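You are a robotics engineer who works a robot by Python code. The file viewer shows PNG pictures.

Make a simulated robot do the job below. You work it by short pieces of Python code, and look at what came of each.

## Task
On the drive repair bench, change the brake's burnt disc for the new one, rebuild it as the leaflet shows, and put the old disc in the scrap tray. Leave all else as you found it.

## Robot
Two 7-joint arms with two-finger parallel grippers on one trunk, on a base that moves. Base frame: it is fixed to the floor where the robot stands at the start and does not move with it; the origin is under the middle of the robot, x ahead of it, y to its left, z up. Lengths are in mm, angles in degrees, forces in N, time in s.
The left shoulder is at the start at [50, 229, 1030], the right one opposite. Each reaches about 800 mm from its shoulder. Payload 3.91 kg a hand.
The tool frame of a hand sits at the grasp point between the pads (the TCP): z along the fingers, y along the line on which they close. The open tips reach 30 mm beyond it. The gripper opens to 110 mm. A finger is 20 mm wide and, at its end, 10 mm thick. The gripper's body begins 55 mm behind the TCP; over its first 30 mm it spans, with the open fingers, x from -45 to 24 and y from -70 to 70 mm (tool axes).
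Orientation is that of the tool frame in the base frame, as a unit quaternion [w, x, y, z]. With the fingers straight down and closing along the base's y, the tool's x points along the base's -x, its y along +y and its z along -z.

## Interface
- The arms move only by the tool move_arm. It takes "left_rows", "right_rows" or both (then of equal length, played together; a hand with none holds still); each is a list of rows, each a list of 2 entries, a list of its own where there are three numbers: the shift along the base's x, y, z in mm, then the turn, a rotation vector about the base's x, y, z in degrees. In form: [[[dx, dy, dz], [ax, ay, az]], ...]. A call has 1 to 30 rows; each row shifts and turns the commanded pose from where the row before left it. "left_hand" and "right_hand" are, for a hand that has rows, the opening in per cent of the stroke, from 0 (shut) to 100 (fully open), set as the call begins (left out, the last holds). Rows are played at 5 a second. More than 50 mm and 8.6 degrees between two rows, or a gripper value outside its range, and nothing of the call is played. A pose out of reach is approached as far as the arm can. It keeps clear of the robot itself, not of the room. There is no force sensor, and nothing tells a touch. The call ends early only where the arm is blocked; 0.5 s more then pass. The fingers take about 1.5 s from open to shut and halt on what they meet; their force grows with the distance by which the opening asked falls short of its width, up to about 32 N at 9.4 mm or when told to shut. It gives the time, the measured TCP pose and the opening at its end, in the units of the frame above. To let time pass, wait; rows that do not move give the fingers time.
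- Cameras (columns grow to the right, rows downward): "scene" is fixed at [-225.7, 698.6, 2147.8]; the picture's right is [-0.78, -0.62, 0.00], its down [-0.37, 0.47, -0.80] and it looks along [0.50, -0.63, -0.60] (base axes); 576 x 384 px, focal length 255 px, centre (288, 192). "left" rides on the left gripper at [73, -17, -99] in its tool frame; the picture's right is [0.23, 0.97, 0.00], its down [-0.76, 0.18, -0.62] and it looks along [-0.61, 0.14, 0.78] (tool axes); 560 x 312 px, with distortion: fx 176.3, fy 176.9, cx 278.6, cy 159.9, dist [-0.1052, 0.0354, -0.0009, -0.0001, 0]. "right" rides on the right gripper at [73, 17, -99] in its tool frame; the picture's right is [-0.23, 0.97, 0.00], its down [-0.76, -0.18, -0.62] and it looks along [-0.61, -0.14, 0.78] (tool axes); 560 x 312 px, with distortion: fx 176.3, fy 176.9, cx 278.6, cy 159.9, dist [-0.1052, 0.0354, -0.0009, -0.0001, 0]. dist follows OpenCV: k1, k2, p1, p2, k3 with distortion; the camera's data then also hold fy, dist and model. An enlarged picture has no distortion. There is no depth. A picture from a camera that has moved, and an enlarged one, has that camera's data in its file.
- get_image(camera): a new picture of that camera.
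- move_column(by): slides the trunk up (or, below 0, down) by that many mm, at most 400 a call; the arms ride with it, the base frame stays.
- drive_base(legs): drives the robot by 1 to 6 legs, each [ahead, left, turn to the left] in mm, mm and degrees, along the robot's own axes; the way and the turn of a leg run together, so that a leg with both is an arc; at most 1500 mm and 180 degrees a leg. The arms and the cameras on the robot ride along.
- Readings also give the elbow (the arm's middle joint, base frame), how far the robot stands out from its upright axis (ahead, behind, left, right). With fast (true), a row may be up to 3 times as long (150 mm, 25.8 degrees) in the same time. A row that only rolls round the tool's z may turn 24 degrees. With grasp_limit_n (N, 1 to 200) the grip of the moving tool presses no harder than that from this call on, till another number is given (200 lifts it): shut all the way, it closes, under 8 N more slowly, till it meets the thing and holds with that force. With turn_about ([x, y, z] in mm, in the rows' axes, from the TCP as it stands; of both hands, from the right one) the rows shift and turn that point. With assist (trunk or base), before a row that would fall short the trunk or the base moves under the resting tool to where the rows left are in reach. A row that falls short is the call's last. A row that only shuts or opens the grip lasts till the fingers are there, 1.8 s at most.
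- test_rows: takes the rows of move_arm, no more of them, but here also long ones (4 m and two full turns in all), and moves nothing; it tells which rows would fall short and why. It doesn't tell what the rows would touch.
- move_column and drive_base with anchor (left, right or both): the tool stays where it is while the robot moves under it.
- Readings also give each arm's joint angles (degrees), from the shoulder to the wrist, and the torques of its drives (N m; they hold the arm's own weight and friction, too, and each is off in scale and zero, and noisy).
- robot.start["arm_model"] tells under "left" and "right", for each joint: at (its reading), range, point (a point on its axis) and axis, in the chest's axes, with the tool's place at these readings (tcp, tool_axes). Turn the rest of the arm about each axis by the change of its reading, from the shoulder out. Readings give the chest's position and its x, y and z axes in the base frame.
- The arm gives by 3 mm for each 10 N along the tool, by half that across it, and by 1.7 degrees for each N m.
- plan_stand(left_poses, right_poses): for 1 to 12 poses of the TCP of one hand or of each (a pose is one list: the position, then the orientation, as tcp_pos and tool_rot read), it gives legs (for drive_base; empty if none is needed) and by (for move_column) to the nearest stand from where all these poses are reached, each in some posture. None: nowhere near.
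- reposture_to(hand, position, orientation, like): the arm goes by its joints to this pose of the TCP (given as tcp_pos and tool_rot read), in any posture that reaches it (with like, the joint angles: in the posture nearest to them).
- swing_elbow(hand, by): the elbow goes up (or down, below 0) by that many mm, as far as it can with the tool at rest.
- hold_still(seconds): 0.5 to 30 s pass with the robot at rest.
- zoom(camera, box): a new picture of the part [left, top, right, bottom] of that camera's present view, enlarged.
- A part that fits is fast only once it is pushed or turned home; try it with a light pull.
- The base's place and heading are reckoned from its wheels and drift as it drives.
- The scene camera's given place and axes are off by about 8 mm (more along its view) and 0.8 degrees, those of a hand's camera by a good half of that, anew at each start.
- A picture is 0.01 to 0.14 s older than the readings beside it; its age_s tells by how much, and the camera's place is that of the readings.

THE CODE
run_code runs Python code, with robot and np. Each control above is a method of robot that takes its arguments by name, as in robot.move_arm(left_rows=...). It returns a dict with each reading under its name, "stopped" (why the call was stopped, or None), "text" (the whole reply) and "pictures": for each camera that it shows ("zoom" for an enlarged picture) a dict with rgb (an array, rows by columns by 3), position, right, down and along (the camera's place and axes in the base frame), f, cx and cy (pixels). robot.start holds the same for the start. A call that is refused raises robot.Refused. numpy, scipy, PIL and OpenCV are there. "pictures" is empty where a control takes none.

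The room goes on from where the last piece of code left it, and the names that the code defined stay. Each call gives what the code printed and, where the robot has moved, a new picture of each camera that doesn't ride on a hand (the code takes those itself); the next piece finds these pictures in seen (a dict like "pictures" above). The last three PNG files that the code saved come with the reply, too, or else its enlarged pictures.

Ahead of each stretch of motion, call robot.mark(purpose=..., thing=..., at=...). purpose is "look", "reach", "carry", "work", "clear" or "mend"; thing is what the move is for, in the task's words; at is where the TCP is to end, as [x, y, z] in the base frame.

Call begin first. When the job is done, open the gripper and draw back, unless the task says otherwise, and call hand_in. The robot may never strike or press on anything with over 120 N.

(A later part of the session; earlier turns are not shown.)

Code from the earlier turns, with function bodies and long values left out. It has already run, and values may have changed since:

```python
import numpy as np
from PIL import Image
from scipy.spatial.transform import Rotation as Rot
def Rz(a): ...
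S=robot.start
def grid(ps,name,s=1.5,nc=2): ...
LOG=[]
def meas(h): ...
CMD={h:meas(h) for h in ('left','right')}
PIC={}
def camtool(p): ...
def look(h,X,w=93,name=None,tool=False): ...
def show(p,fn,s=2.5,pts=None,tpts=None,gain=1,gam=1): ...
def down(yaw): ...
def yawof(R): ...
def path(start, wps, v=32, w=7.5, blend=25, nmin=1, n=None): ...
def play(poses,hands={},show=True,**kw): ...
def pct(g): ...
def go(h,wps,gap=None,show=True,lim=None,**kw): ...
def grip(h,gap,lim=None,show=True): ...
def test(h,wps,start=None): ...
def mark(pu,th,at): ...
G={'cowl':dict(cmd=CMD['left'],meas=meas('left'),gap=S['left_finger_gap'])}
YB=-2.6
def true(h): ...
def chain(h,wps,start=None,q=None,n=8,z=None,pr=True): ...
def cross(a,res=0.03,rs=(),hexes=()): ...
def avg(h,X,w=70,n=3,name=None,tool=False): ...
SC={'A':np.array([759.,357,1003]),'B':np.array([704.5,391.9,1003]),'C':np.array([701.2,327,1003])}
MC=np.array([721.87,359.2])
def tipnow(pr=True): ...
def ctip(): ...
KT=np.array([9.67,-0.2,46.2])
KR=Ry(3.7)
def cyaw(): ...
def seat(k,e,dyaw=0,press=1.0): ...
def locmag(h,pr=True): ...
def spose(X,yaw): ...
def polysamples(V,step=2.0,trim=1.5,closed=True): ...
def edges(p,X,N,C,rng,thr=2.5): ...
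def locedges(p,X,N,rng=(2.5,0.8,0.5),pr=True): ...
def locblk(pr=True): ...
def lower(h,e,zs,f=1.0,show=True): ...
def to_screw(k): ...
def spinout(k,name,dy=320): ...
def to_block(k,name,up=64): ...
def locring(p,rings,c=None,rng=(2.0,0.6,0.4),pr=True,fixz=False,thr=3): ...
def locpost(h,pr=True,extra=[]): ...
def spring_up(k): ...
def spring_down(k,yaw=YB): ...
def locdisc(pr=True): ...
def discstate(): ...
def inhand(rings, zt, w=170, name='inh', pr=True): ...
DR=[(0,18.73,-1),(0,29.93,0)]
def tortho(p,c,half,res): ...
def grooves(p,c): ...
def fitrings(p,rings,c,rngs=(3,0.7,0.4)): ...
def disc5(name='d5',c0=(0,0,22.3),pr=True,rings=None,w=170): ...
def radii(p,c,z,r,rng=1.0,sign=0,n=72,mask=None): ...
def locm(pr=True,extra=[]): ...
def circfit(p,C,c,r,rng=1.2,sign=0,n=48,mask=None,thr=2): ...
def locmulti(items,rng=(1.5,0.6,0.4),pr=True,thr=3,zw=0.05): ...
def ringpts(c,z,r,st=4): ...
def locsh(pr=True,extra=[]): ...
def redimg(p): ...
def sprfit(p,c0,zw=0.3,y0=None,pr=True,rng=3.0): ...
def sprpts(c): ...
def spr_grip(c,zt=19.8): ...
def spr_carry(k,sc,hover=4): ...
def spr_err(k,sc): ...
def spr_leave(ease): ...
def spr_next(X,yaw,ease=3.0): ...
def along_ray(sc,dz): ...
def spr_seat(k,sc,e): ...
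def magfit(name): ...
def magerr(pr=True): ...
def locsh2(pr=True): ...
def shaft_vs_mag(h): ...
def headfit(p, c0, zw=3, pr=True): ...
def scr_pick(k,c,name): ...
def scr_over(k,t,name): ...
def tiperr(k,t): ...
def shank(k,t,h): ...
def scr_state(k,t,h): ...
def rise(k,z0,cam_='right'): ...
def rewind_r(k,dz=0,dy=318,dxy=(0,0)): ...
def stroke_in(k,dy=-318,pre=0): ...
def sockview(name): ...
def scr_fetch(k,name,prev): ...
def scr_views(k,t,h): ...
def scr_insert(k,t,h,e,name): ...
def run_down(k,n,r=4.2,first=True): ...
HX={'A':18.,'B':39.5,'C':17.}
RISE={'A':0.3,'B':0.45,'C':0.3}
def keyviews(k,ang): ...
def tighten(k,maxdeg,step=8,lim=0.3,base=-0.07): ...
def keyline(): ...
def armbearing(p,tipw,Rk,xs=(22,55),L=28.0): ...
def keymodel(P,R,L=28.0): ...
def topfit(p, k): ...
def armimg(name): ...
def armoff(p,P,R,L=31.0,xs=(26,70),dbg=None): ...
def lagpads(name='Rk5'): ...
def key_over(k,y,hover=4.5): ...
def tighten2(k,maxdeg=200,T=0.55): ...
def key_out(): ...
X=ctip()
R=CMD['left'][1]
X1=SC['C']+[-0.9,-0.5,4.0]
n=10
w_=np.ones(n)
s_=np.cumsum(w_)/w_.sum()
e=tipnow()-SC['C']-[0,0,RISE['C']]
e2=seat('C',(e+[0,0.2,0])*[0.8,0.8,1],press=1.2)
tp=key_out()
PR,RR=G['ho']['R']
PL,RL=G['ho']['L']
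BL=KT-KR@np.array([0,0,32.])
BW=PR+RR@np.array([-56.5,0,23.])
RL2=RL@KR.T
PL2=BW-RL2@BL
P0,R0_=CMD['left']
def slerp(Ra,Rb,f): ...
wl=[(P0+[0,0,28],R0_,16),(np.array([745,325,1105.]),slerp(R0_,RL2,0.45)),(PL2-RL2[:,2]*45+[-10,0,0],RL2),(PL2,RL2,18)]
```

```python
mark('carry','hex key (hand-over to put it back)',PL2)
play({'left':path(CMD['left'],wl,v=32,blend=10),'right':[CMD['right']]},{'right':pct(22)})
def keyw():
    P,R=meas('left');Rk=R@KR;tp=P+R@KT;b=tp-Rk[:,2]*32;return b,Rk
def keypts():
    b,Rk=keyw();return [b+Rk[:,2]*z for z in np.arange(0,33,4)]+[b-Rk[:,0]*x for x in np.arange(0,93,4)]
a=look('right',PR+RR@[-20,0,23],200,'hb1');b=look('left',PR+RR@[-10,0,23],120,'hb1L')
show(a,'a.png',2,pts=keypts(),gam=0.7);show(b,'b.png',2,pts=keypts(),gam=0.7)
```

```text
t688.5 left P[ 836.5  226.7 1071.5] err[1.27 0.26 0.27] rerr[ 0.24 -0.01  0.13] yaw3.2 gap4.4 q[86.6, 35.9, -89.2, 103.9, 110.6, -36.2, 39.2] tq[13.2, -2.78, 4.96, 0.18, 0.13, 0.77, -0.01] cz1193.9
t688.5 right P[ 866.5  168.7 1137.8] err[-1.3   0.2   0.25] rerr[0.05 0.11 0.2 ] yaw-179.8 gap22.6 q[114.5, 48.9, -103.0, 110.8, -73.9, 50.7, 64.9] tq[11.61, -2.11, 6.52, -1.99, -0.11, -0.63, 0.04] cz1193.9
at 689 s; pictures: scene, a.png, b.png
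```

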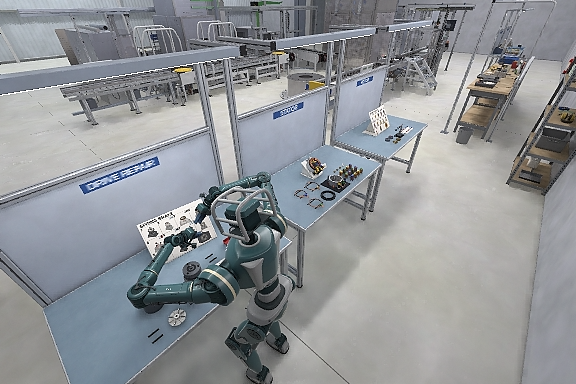

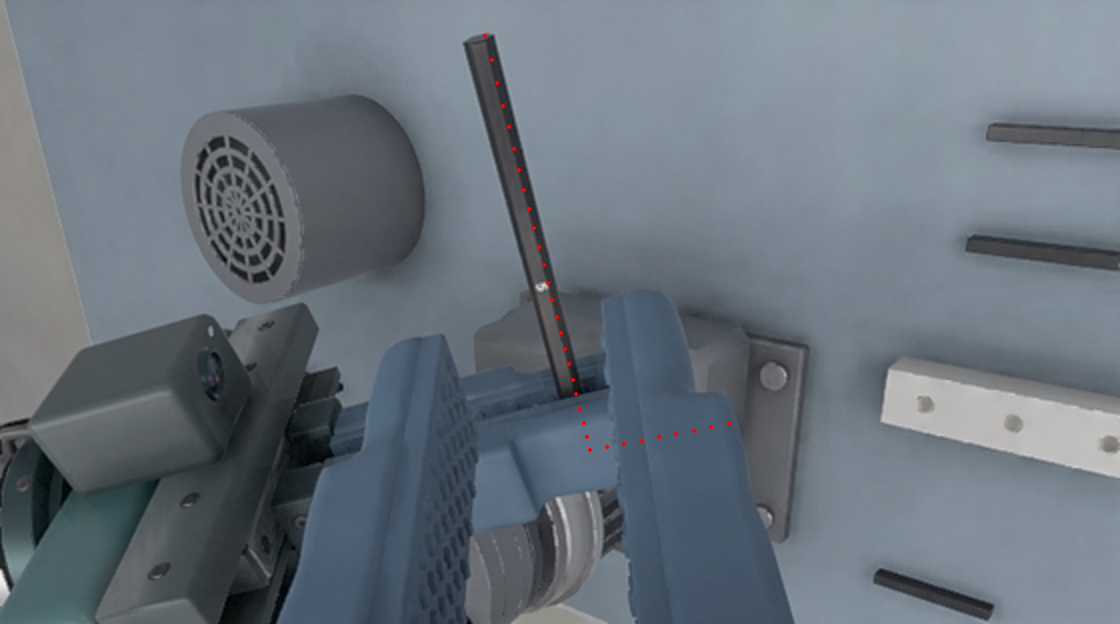

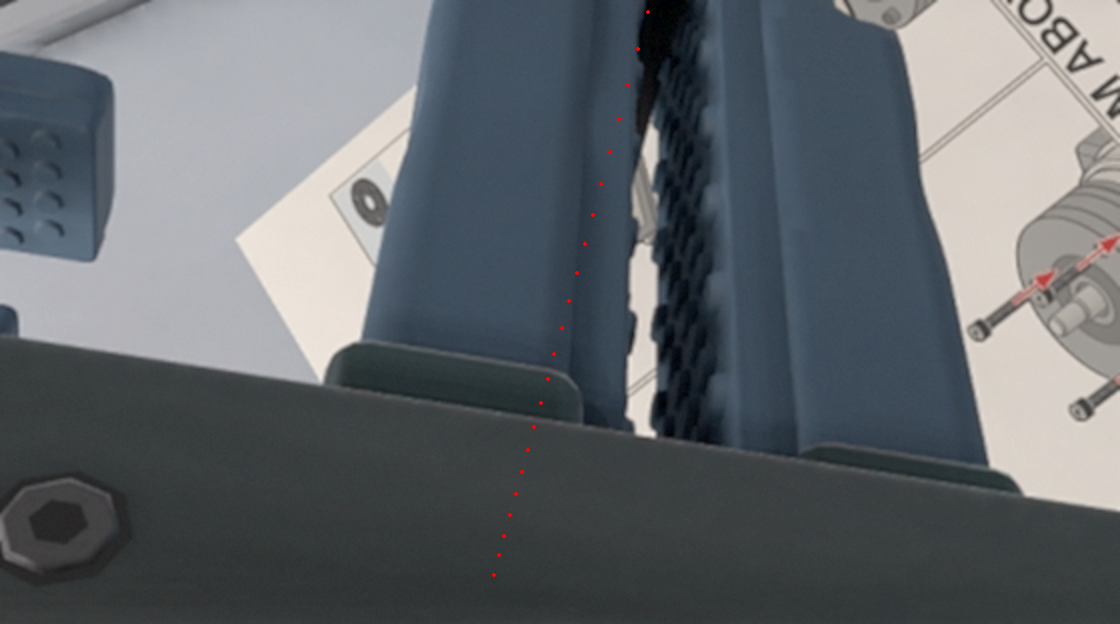

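```python
b,Rk=keyw();Pm,Rm=meas('right');g=Rm.T@(b-Rk[:,0]*56.5-Pm);print(g,Rm.T@Rk[:,0])
d=Rm@(g+[0,-1.1,0]-[0,0,23]);P0,R=CMD['right']
mark('reach','hex key',P0+d)
go('right',[(P0+d-R[:,2]*15,R,18),(P0+d,R,9)],blend=4)
p0=PIC['ho_r'];print(p0['f'])
a=look('right',[-15,0,23],200,'hb2',tool=True)
tp=[[x,0,23] for x in np.arange(-56.5,36,4)]
ims=[np.array(show(x,None,1.6,tpts=tp,gam=0.7)) for x in (a,p0)];Image.fromarray(np.hstack(ims)).save('a.png')
b,Rk=keyw();Pm,Rm=meas('right');print(Rm.T@(b-Rk[:,0]*56.5-Pm))
```

```text
[ 2.75  0.46 78.68] [-1. -0.  0.]
t689.8 right P[ 882.   200.9 1095.4] err[-0.74 -0.99 -0.07] rerr[0.05 0.11 0.2 ] yaw-179.8 gap22.6 q[109.0, 42.5, -106.1, 107.2, -80.0, 44.2, 67.7] tq[13.17, -1.44, 6.33, -1.35, -0.27, -0.68, 0.1] cz1200.6
471.1
[-0.37 -0.6  23.2 ]
at 690 s; pictures: scene, a.png
```

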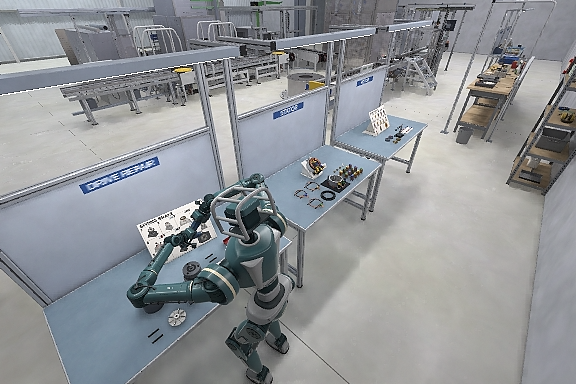

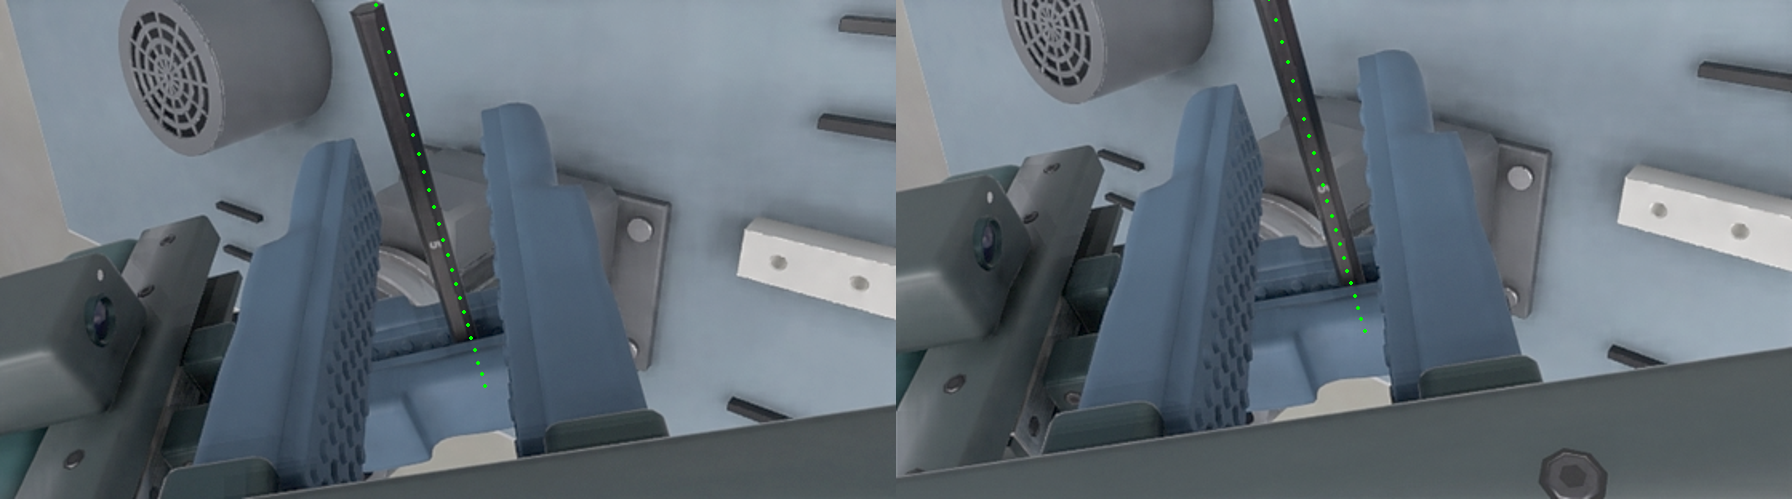

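```python
P0,R=CMD['right']
mark('reach','hex key',P0-R[:,1]*1.3)
play({'right':[(P0-R[:,1]*1.3,R)]},{'right':0},show=False)
grip('right',0)
assert 3.5<S['right_finger_gap']<6
a=look('right',[-15,0,23],200,'hb3',tool=True)
P0,R=CMD['left'];mark('clear','hex key',P0-R[:,2]*45)
grip('left',24)
a2=look('right',[-15,0,23],200,'hb4',tool=True)
ims=[np.array(show(x,None,1.6,tpts=tp,gam=0.7)) for x in (a,a2)];Image.fromarray(np.hstack(ims)).save('a.png')
print(G['fan'],G['fan_rest'],G['cowl'],G['cowl_rest'])
grid([PIC[k] for k in ('fan_pre','fan_grip','fan_down','fan_left')],'b.png',1.6,2)
```

```text
t690.9 right P[ 881.4  202.8 1096.2] err[-1.12 -0.14 -0.01] rerr[ 0.04 -0.03  0.27] yaw-179.7 gap4.6 q[109.0, 42.3, -105.9, 106.9, -79.8, 44.3, 67.6] tq[13.23, -1.84, 6.7, -1.69, -0.15, -0.52, 0.12] cz1200.6
t691.7 left P[ 836.4  227.  1071.7] err[1.17 0.56 0.47] rerr[ 0.11  0.03 -0.05] yaw3.1 gap24.5 q[85.9, 35.9, -89.4, 103.8, 110.4, -35.7, 38.7] tq[13.27, -2.71, 4.99, 0.25, 0.21, 0.71, -0.04] cz1200.6
{'cmd': (array([ 721.75,  358.88, 1036.97]), array([[-1.  ,  0.05,  0.  ],
       [ 0.05,  1.  ,  0.  ],
       [ 0.  ,  0.  , -1.  ]])), 'meas': (array([ 723. ,  358.9, 1035. ]), array([[-1.  ,  0.04,  0.  ],
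       [ 0.04,  1.  ,  0.  ],
       [ 0.  ,  0.  , -1.  ]])), 'gap': 86.8} {'cmd': (array([660.9, 536.3, 836.5]), array([[-1.  ,  0.05,  0.  ],
       [ 0.05,  1.  ,  0.  ],
       [ 0.  ,  0.  , -1.  ]])), 'meas': (array([661.3, 535.8, 836.3]), array([[-1.  ,  0.04, -0.  ],
       [ 0.04,  1.  , -0.  ],
       [-0.  , -0.  , -1.  ]]))} {'cmd': (array([ 722.12,  359.84, 1022.  ]), array([[-0.97,  0.26,  0.  ],
       [ 0.26,  0.97,  0.  ],
       [ 0.  ,  0.  , -1.  ]])), 'meas': (array([ 722.7,  358.2, 1022.1]), array([[-0.97,  0.25,  0.01],
       [ 0.25,  0.97, -0.  ],
       [-0.01, -0.  , -1.  ]])), 'gap': 107.3} {'cmd': (array([835., 575., 886.]), array([[-0.97,  0.26,  0.  ],
       [ 0.26,  0.97,  0.  ],
       [ 0.  ,  0.  , -1.  ]])), 'meas': (array([835.7, 574.6, 888.3]), array([[-0.97,  0.26, -0.  ],
       [ 0.26,  0.97,  0.  ],
       [ 0.  ,  0.  , -1.  ]]))}
at 692 s; pictures: scene, a.png, b.png
```

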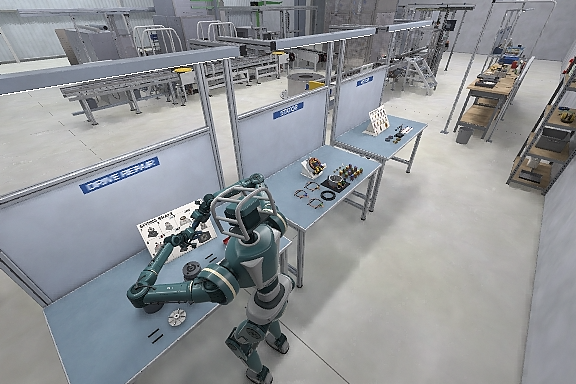

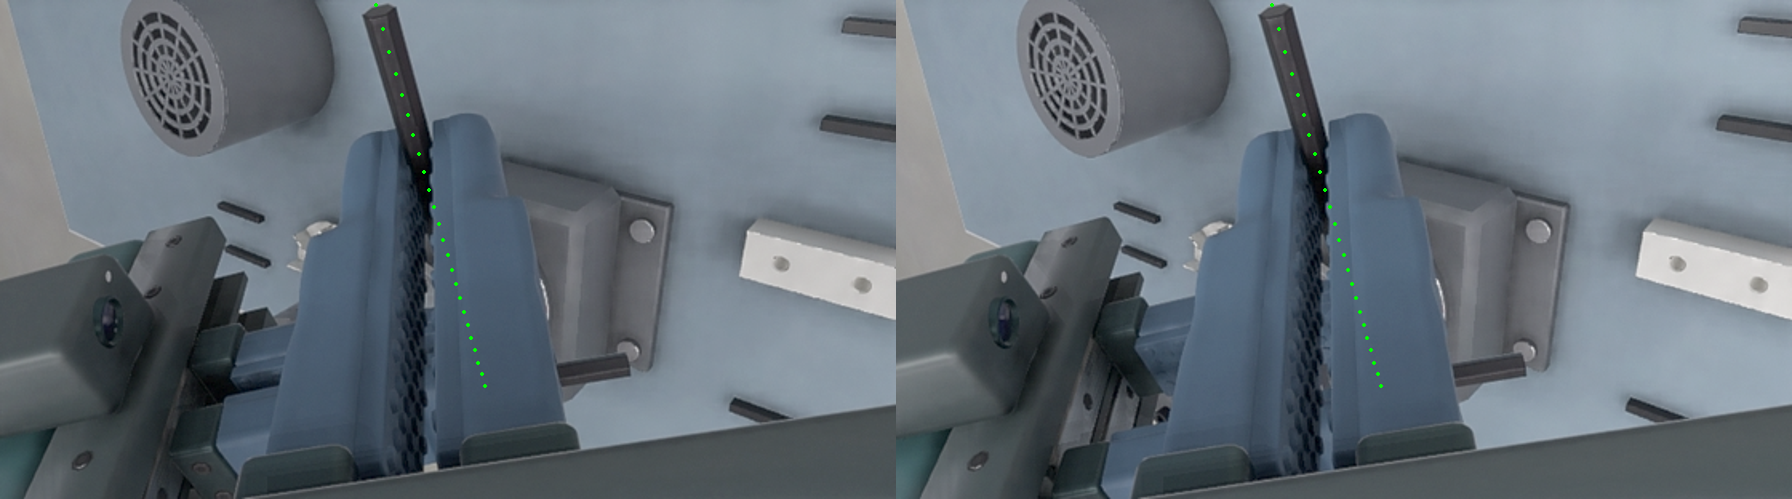

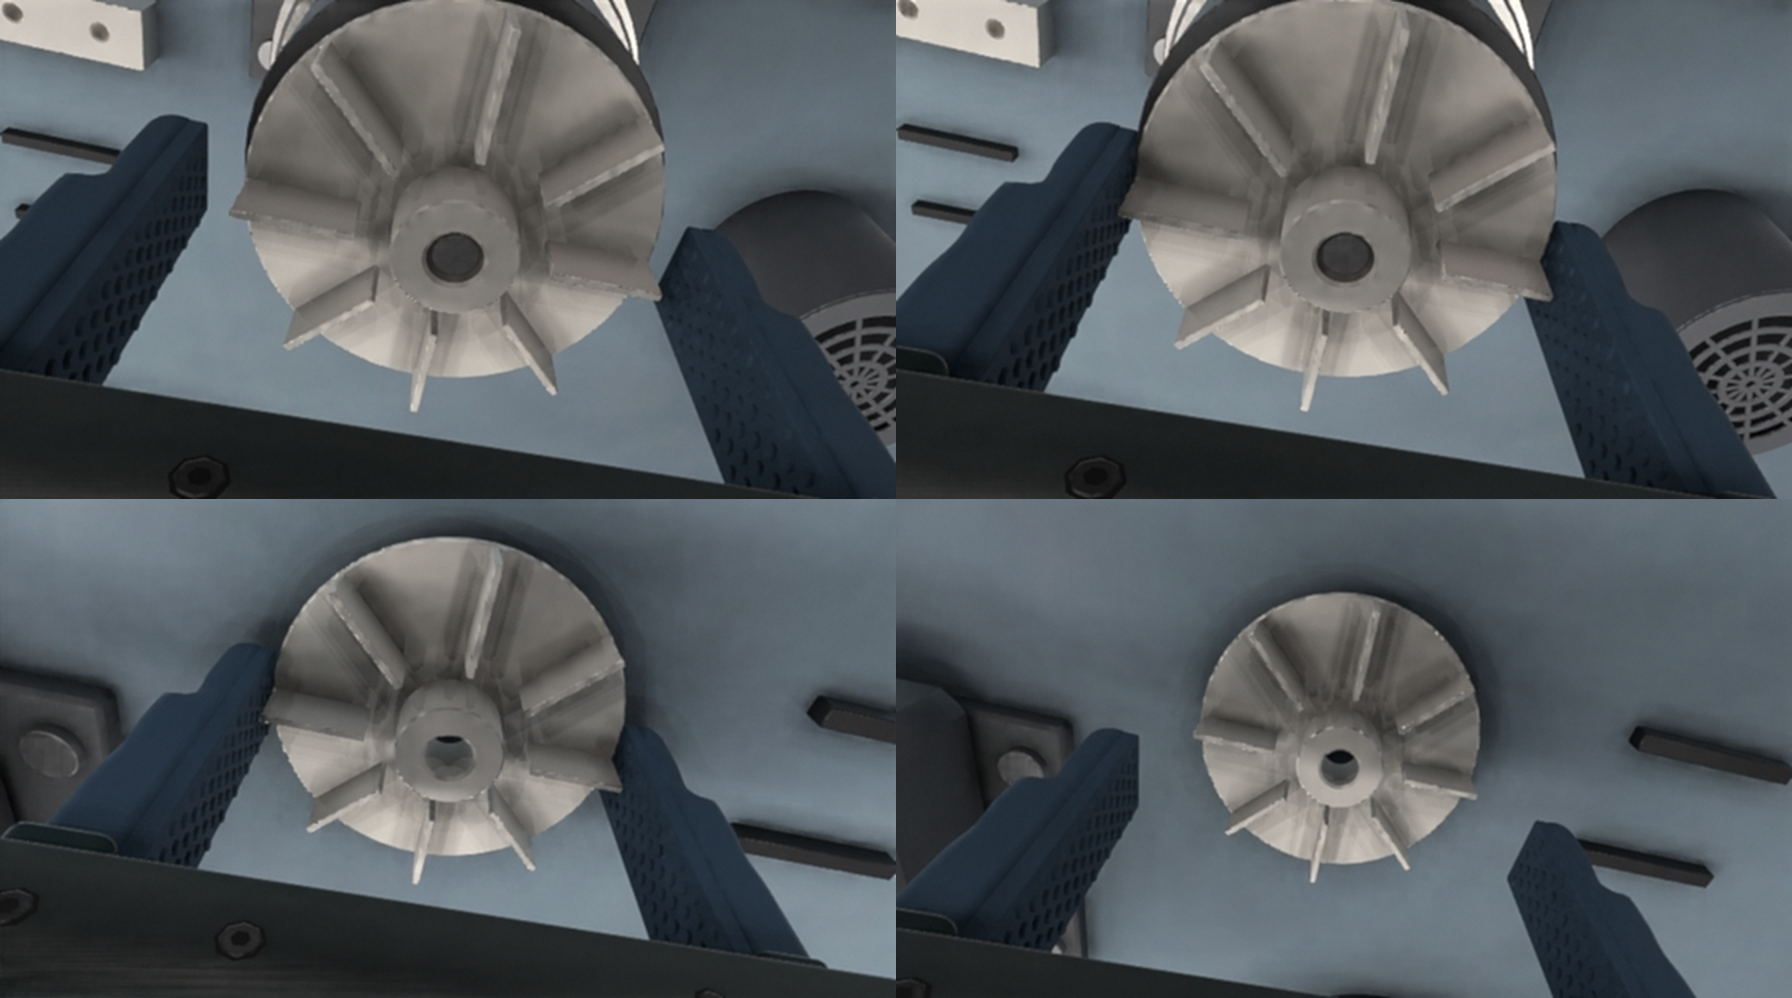

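```python
PL0,RL0=CMD['left'];PR0,RR0=CMD['right']
FR=G['fan_rest']['cmd'][0].copy();KP=G['key']['cmd'][0].copy()
wl1=[(PL0-RL0[:,2]*48,RL0,16)]
wl2=[(np.array([770,370,1112.]),slerp(RL0,down(YB),0.6)),(np.array([675,520,1060.]),down(YB)),(np.array([FR[0],FR[1],940.]),down(YB)),(np.array([FR[0],FR[1],866.]),down(YB),22)]
wr=[(np.array([850,140,1085.]),down(-150)),(np.array([760,85,1020.]),down(-80)),(np.array([660,64,930.]),down(-10)),(np.array([KP[0],KP[1],880.]),down(0)),(np.array([KP[0],KP[1],850.]),down(0),14)]
a=chain('left',wl1+wl2);b=chain('right',wr)
assert a[1]<1 and b[1]<1
mark('clear','hex key',wl1[0][0])
go('left',wl1,show=False)
mark('carry','hex key (back to its blocks); left hand reaches for the fan',KP)
pl_=path(CMD['left'],wl2,v=34,blend=12);pr_=path(CMD['right'],wr,v=32,w=8.2,blend=12);print(len(pl_),len(pr_))
play({'left':pl_,'right':pr_},{'left':pct(100)})
a=look('right',[650,62,810],260,'kb1');b=look('left',[FR[0],FR[1],820],190,'fn1')
grid([a,PIC['key_pre'],b,PIC['fan_left']],'a.png',1.6,2)
```

```text
[ 87.  43. -86. 108. 115. -40.  36.] err 0.0 margin 36 elbow [ 589.48  649.72 1189.4 ]
[107.  49. -94. 113. 111. -73.  48.] err 0.0 margin 31 elbow [ 554.52  668.6  1261.27]
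[ 111.   71. -103.  127.   99.  -92.   42.] err 0.0 margin 17 elbow [ 447.2   715.96 1237.93]
[  97.   75. -113.  127.   82.  -76.   40.] err 0.0 margin 16 elbow [ 435.27  720.27 1205.39]
[  88.   70. -118.  122.   73.  -65.   43.] err 0.0 margin 17 elbow [ 458.3   715.61 1187.3 ]
[ 116.   31. -110.   99.  -69.   81.   42.] err 0.0 margin 34 elbow [ 740.3  -137.28 1313.76]
[ 110.   46. -111.  125.  -82.   77.  -14.] err 0.0 margin 19 elbow [ 719.33 -206.09 1273.5 ]
[ 100.   46. -122.  143. -106.   70.  -62.] err 0.0 margin 1 elbow [ 726.79 -208.21 1228.92]
[  87.   46. -123.  141. -119.   71.  -69.] err 0.0 margin 1 elbow [ 729.04 -205.76 1178.99]
[  81.   46. -122.  137. -125.   70.  -70.] err 0.0 margin 4 elbow [ 725.88 -205.19 1152.69]
18 28
t699.2 left P[662.5 536.  866.4] err[ 1.6 -0.3  0.4] rerr[ 0.12  0.11 -0.04] yaw-2.6 gap99.8 q[87.1, 69.4, -117.3, 121.1, 72.5, -65.4, 43.1] tq[8.86, -1.94, 3.3, 1.18, 0.05, -0.07, -0.1] cz1203.6
t699.2 right P[645.7  61.3 850.7] err[-0.63 -0.71  0.7 ] rerr[-0.23  0.11  0.  ] yaw-0.0 gap4.5 q[84.9, 43.5, -127.2, 137.0, -124.3, 66.8, -67.9] tq[9.53, 0.13, 4.17, 2.51, 0.0, 0.05, 0.12] cz1203.6
at 699 s; pictures: scene, a.png
```

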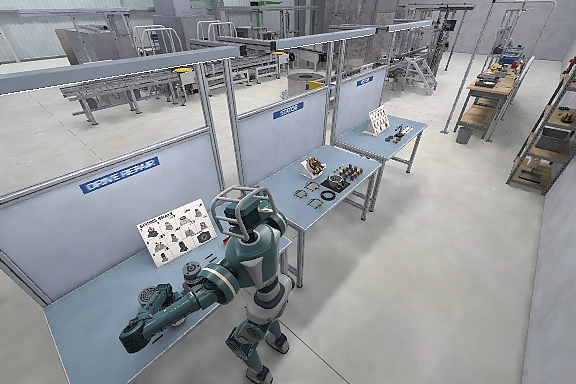

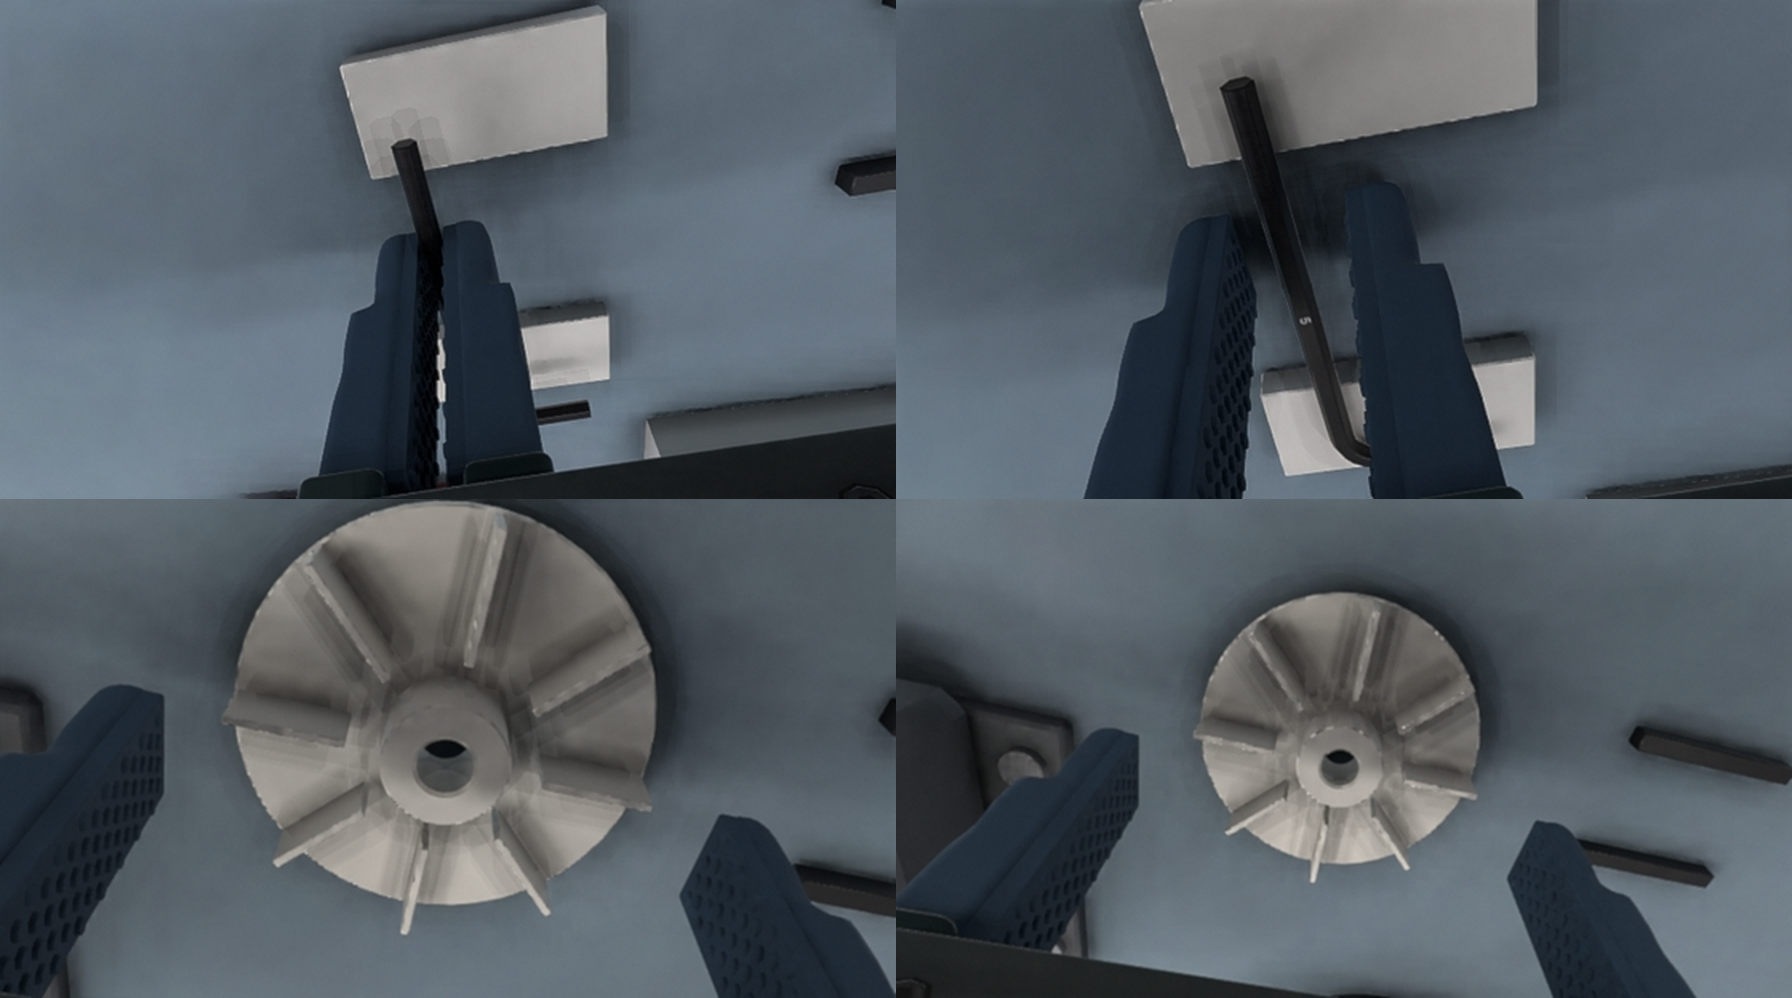

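```python
P0,R=CMD['right'];T=np.array([KP[0]+0.8,KP[1]+0.2,832.4])
mark('carry','hex key',T)
play({'right':[(P0+(T-P0)*f,R) for f in (0.3,0.62,0.85,0.96,1)]})
a=look('right',[650,62,810],200,'kb2')
for nm,z0 in (('fan_grip',25),('fan_down',25),('fan_left',55),('fn1',55)):
    c=fitrings(PIC[nm],[(0,43.9,0)],[0,0,z0]);print(nm,c)
pf=PIC['fn1'];C=camtool(pf)
ims=[cross(np.clip(tortho(x,[c_[0],c_[1],c_[2]-13.5],18,0.06)*1.2,0,255).astype(np.uint8),0.06,rs=(5.7,13)) for x,c_ in ((pf,c),(PIC['fan_grip'],fitrings(PIC['fan_grip'],[(0,43.9,0)],[0,0,25])))]
Image.fromarray(np.hstack(ims)).save('b.png')
grid([a,PIC['key_grip']],'a.png',1.6,2)
```

```text
t700.5 right P[646.5  62.5 834.2] err[-0.63  0.29  1.8 ] rerr[-0.23  0.11  0.11] yaw0.1 gap4.5 q[80.0, 44.2, -124.8, 134.8, -126.6, 67.7, -69.5] tq[7.18, -0.58, 3.1, 1.42, -0.05, -0.23, 0.15] cz1202.1
fit [ 0.68 -0.08 26.58] 86 0.065
fan_grip [ 0.68 -0.08 26.58]
fit [ 0.68 -0.1  26.48] 91 0.069
fan_down [ 0.68 -0.1  26.48]
fit [ 0.29 -0.03 70.92] 98 0.051
fan_left [ 0.29 -0.03 70.92]
fit [ 1.67 -0.34 55.89] 100 0.08
fn1 [ 1.67 -0.34 55.89]
fit [ 0.68 -0.08 26.58] 86 0.065
at 701 s; pictures: scene, b.png, a.png
```

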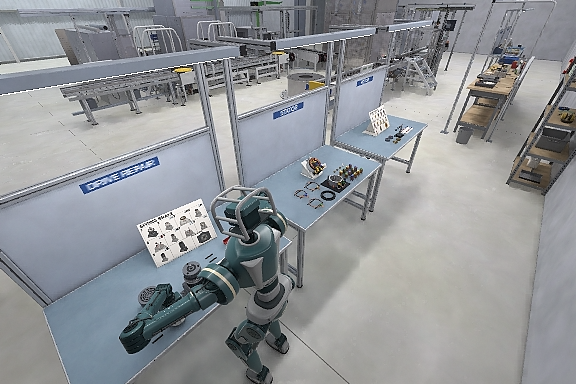

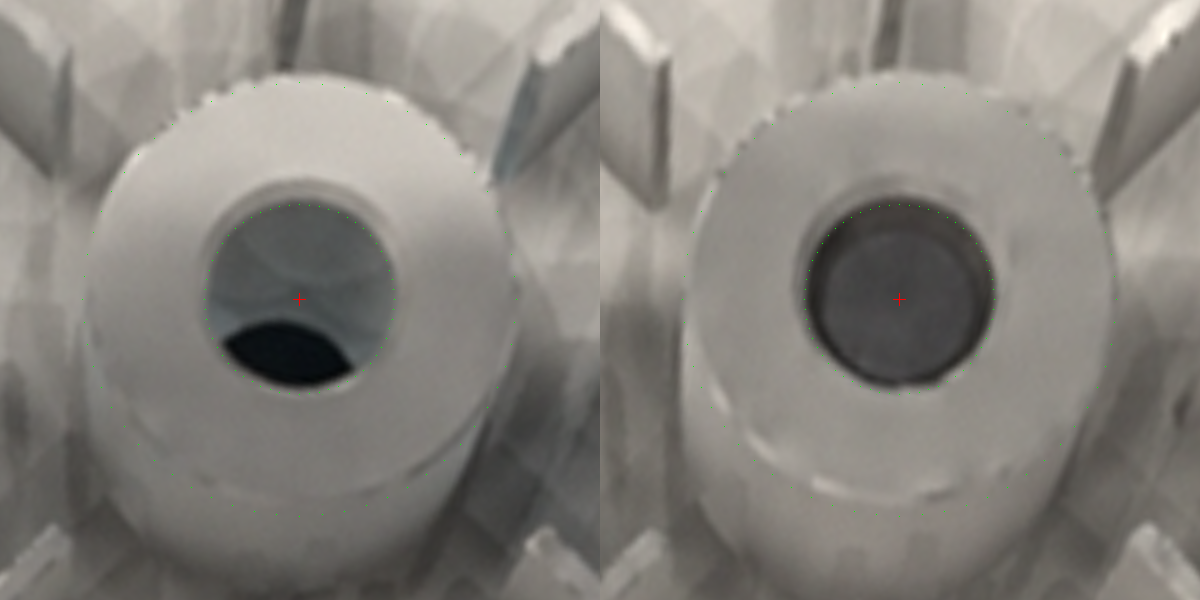

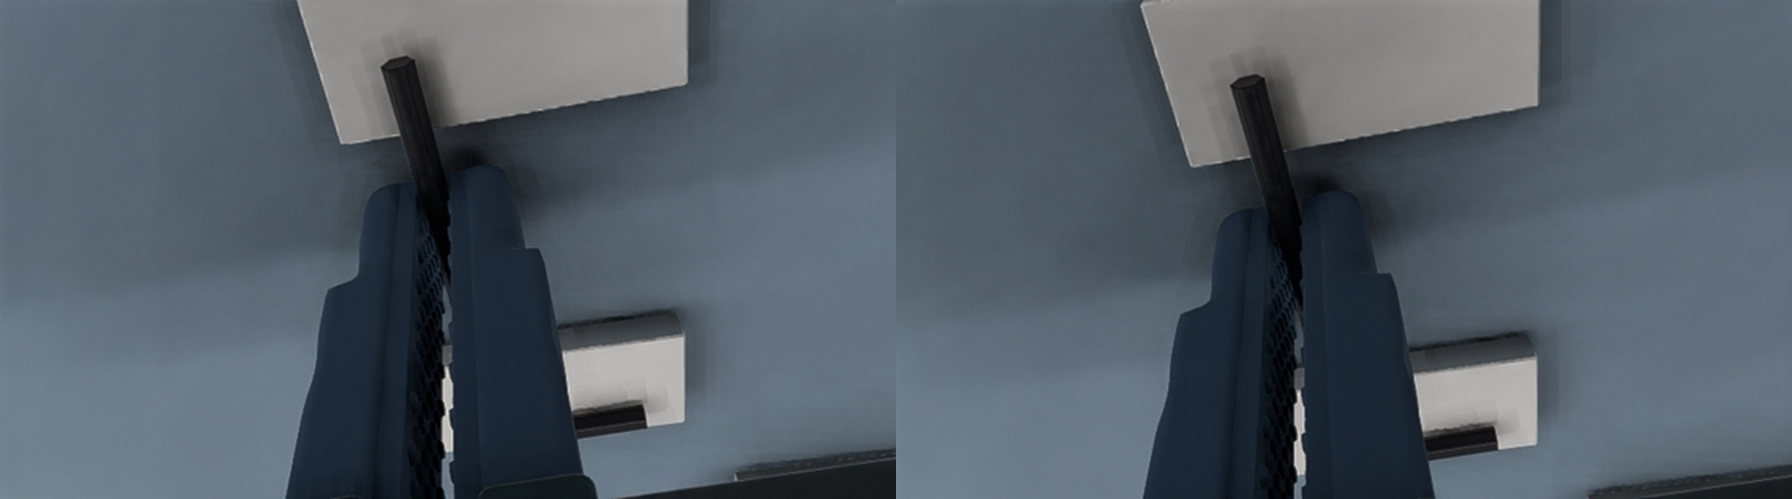

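```python
P0,R=CMD['right'];mark('clear','hex key',P0+[0,0,40])
play({'right':[(P0+[0,0,0.6],R),(P0+[0,0,0.6],R),(P0+[0,0,6],R),(P0+[0,0,20],R)]},{'right':pct(22)},show=False)
a=look('right',[655,70,810],220,'kb3')
OD=G['old_rest'][0]+[0.5,-1.0,0];P0,R=CMD['right']
w=[(P0+[0,0,25],R,20),(np.array([760,0,915.]),down(YB)),(np.array([OD[0]-10,OD[1]+5,900]),down(YB)),(np.array([OD[0],OD[1],866]),down(YB),20)]
q,em,mm=chain('right',w);assert em<1
mark('reach','burnt disc',[OD[0],OD[1],866])
go('right',w,gap=74,v=34,blend=12)
c=inhand(DR,57,w=150,name='od2')
grid([a,PIC['od2']],'a.png',1.6,2)
```

```text
[  85.   47. -121.  140. -120.   72.  -70.] err 0.0 margin 4 elbow [ 725.99 -208.92 1170.81]
[  97.   61. -119.  127. -101.   70. -101.] err 0.0 margin 5 elbow [ 676.36 -268.52 1211.41]
[  93.   56. -116.   86.  -86.   67. -138.] err 0.0 margin 21 elbow [ 698.63 -246.54 1204.81]
[  89.   53. -116.   80.  -86.   63. -141.] err 0.0 margin 31 elbow [ 708.02 -235.33 1189.58]
t705.4 right P[937.9 -91.6 866.1] err[ 2.4 -0.6  0.1] rerr[0.12 0.34 0.31] yaw-2.3 gap74.1 q[88.9, 52.7, -116.1, 79.5, -85.1, 63.5, -141.9] tq[13.4, -0.47, 5.82, -0.38, -0.16, -0.06, 0.13] cz1204.0
in hand [-0.01 -0.28 58.54] 208 0.046
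at 705 s; pictures: scene, a.png
```

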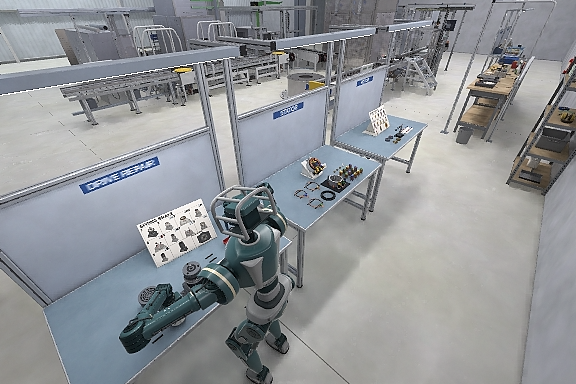

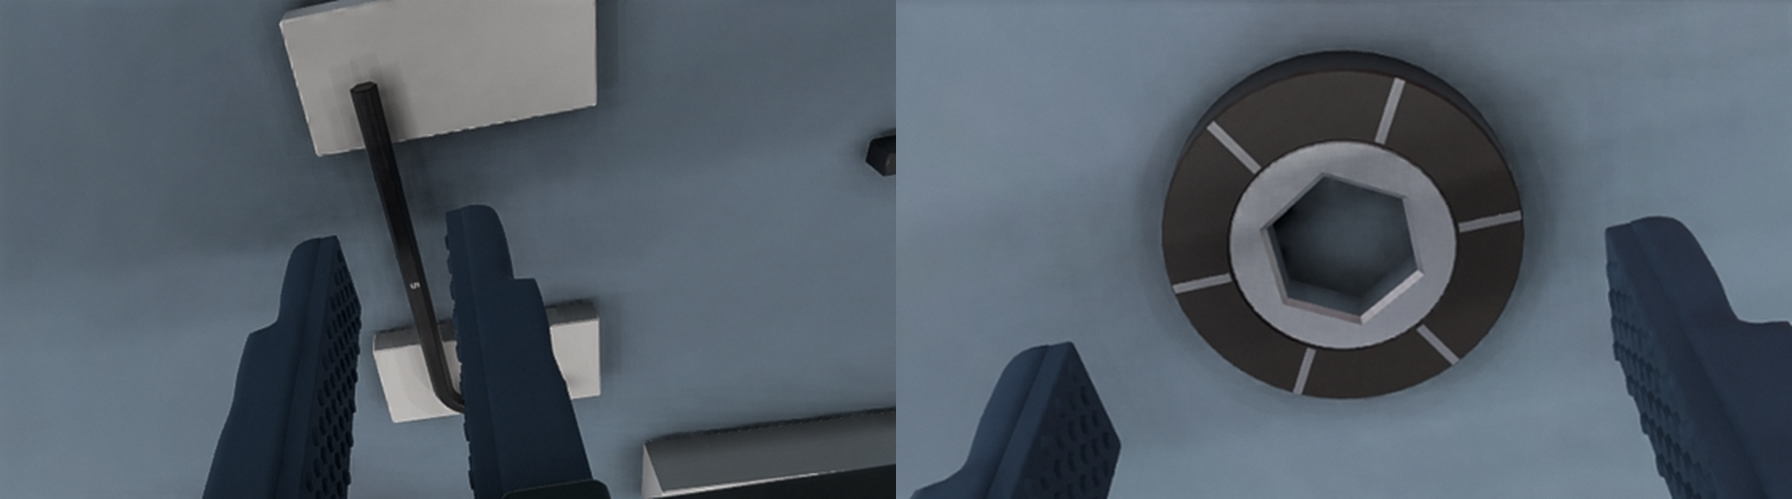

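```python
def fanfit(z0,name,w=230):
    p=look('left',[0,0,z0],w,name,tool=True);return fitrings(p,[(0,43.9,0)],[0,0,z0])
c=fanfit(55.9,'fn1',190)
P0,R=CMD['left'];d=R@np.array([c[0],c[1],0])*0.75;dz=23.8-c[2]
mark('reach','fan',P0+d+[0,0,dz])
play({'left':[(P0+d*f+[0,0,dz*g],R) for f,g in ((0.7,0.15),(1,0.45),(1,0.75),(1,0.93),(1,1))]},show=False)
c=fanfit(23.8,'fn2')
assert abs(c[0])<2 and abs(c[1])<2.5 and 21.5<c[2]<26
grip('left',0)
c=fanfit(c[2],'fn3')
P0,R=CMD['left'];mark('carry','fan',[*MC,1033])
play({'left':[(P0+[0,0,z],R) for z in (2,7,14)]})
c=fanfit(c[2],'fn4')
show(PIC['fn4'],'a.png',2,tpts=ringpts(c,c[2],43.9)+ringpts(c,c[2]-14.3,13,10)+ringpts(c,c[2]-14.3,6.4,20))
```

```text
fit [ 1.7  -0.28 56.03] 103 0.065
fit [ 0.21 -1.   23.7 ] 99 0.072
t707.9 left P[661.8 536.4 833.6] err[ 2.18  0.25 -0.17] rerr[ 0.12  0.11 -0.04] yaw-2.6 gap86.9 q[82.6, 67.1, -118.4, 117.8, 69.0, -61.1, 44.1] tq[8.72, -1.92, 3.04, 1.1, 0.0, -0.05, -0.07] cz1204.0
fit [ 0.26 -0.26 23.62] 100 0.07
t708.9 left P[660.6 538.5 848.2] err[0.98 2.35 0.43] rerr[ 0.12  0.11 -0.04] yaw-2.6 gap86.9 q[84.2, 68.6, -117.4, 119.4, 70.4, -63.2, 43.3] tq[8.72, -2.14, 3.2, 1.21, -0.04, -0.09, -0.01] cz1204.0
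fit [ 0.29 -0.28 23.59] 96 0.089
at 709 s; pictures: scene, a.png
```

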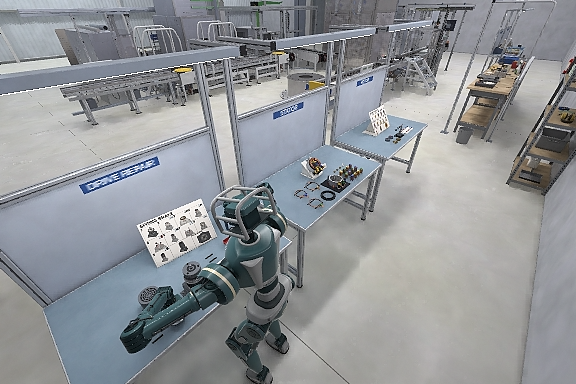

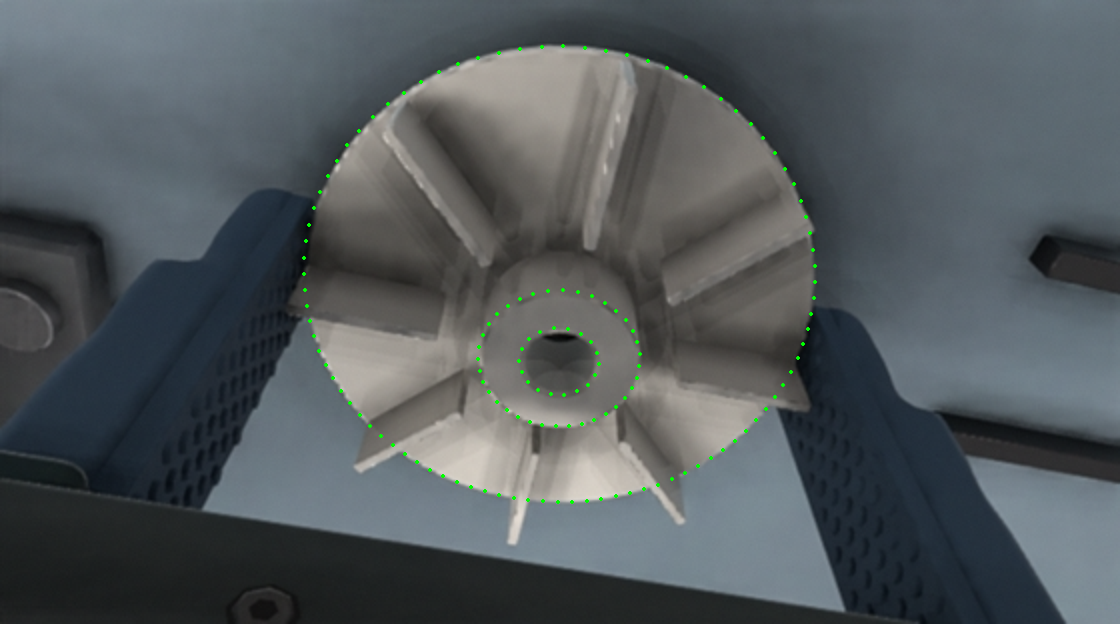

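```python
FC=np.array([0.28,-0.27,23.6]);P0,R=CMD['left'];R=down(YB)
T=np.array([*MC,1028.0])-R@FC+[-1.1,-0.6,0]
go('left',[(P0+[0,0,60],R,26),([668,515,1030],R),([705,410,1074],R),(T+[0,3,16],R,24),(T,R,8)],v=32,blend=10)
def fanerr(zw=0.5):
    p=look('left',[MC[0]-30,MC[1],990],190,'fe')
    Pb,Rb=locmulti([(p,[(996.6,46.9,MC,0,lambda a:110<a<250)])],rng=(1.2,0.6,0.4),zw=zw)
    X=Pb+Rb@FC;print('fan ring',X-[*MC,0]);return X
X=fanerr()
b=avg('left',[0,0,16],47,3,'fb',tool=True)
show(PIC['fe'],'a.png',2,pts=ringpts(MC,996.6,46.9)+ringpts(MC,968.7,47),gam=0.8);show(b,'b.png',2,pts=ringpts(MC,1022.3,4.5,15)+ringpts(MC,1021.3,5.5,15),gam=0.6)
```

```text
t712.4 left P[ 722.9  359.2 1051. ] err[ 1.84  0.34 -0.6 ] rerr[ 0.12  0.11 -0.04] yaw-2.6 gap86.9 q[105.7, 38.5, -99.9, 119.4, 100.7, -84.2, 66.6] tq[11.6, -3.68, 4.06, -1.4, -0.07, 0.03, -0.07] cz1203.9
loc left true-cmd [ 2.09  1.13 -0.12] true-read [0.91 0.33 0.24] n 39 med 0.046
fan ring [   0.94    0.59 1027.88]
at 712 s; pictures: scene, a.png, b.png
```

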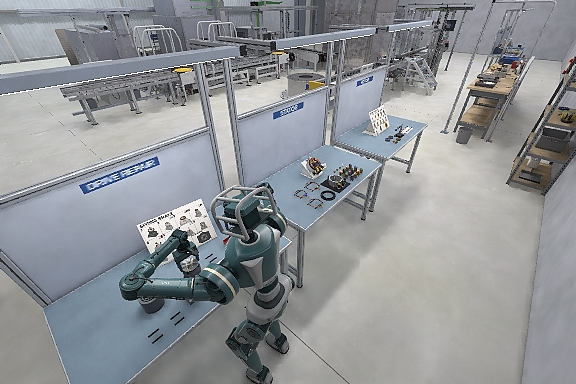

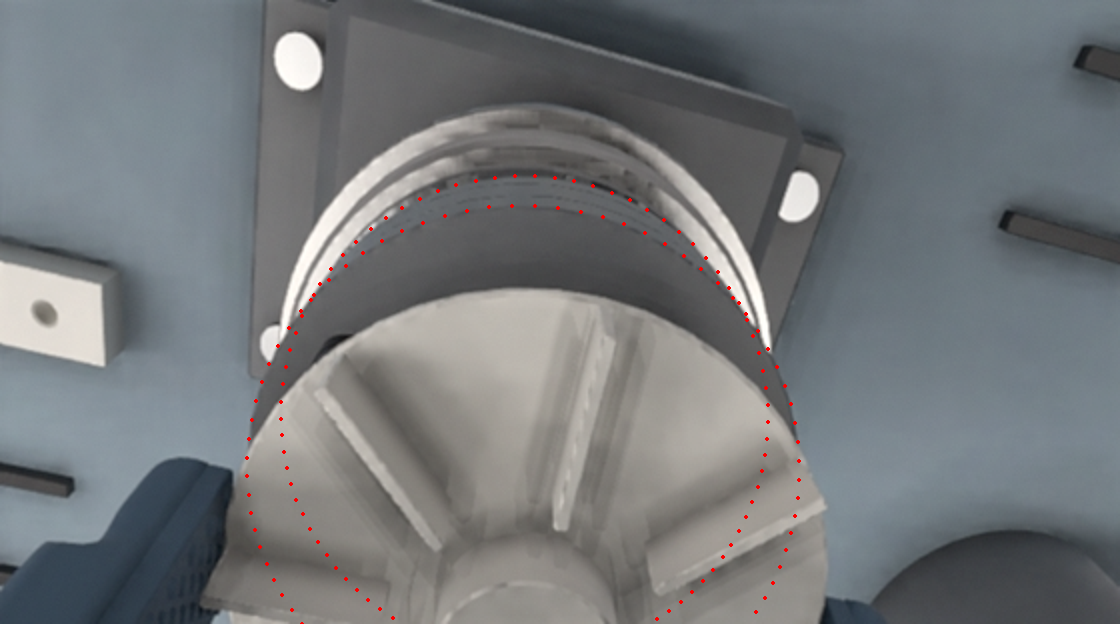

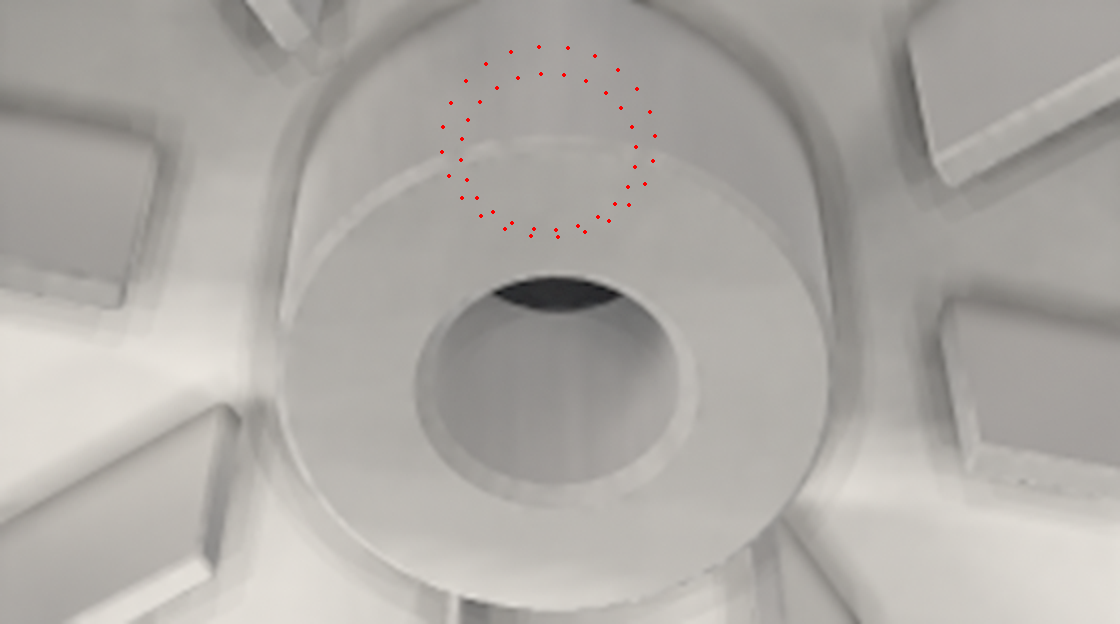

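```python
P0,R=CMD['left'];d=np.array([-0.7,-0.45,0])
play({'left':[(P0+d+[0,0,z],R) for z in (-1,-3)]},show=False)
X=fanerr()
assert np.linalg.norm(X[:2]-MC)<0.9
P0,R=CMD['left'];d=np.r_[-0.5*(X[:2]-MC),0]
mark('work','fan',[*MC,1032])
play({'left':[(P0+d+[0,0,z],R) for z in (-1,-2.5,-4.5,-7)]})
X=fanerr();c=fanfit(23.6,'fn5')
b=avg('left',[0,0,16],47,2,'fb',tool=True);show(b,'b.png',1.6,pts=ringpts(MC,1022.3,4.5,15),gam=0.6)
```

```text
loc left true-cmd [1.68 0.68 1.22] true-read [ 0.59 -0.27  0.18] n 38 med 0.063
fan ring [  -0.16   -0.32 1026.22]
t714.3 left P[ 722.4  357.7 1043.1] err[ 1.96 -0.87  1.5 ] rerr[ 0.12  0.11 -0.04] yaw-2.6 gap86.9 q[104.7, 38.3, -100.5, 119.7, 99.4, -83.4, 67.0] tq[11.34, -3.52, 3.89, -0.97, -0.04, 0.04, -0.06] cz1203.9
loc left true-cmd [2.04 0.58 0.92] true-read [0.73 0.38 0.4 ] n 35 med 0.033
fan ring [   0.29   -0.24 1018.92]
fit [ 0.21 -0.27 23.6 ] 94 0.073
at 714 s; pictures: scene, b.png
```

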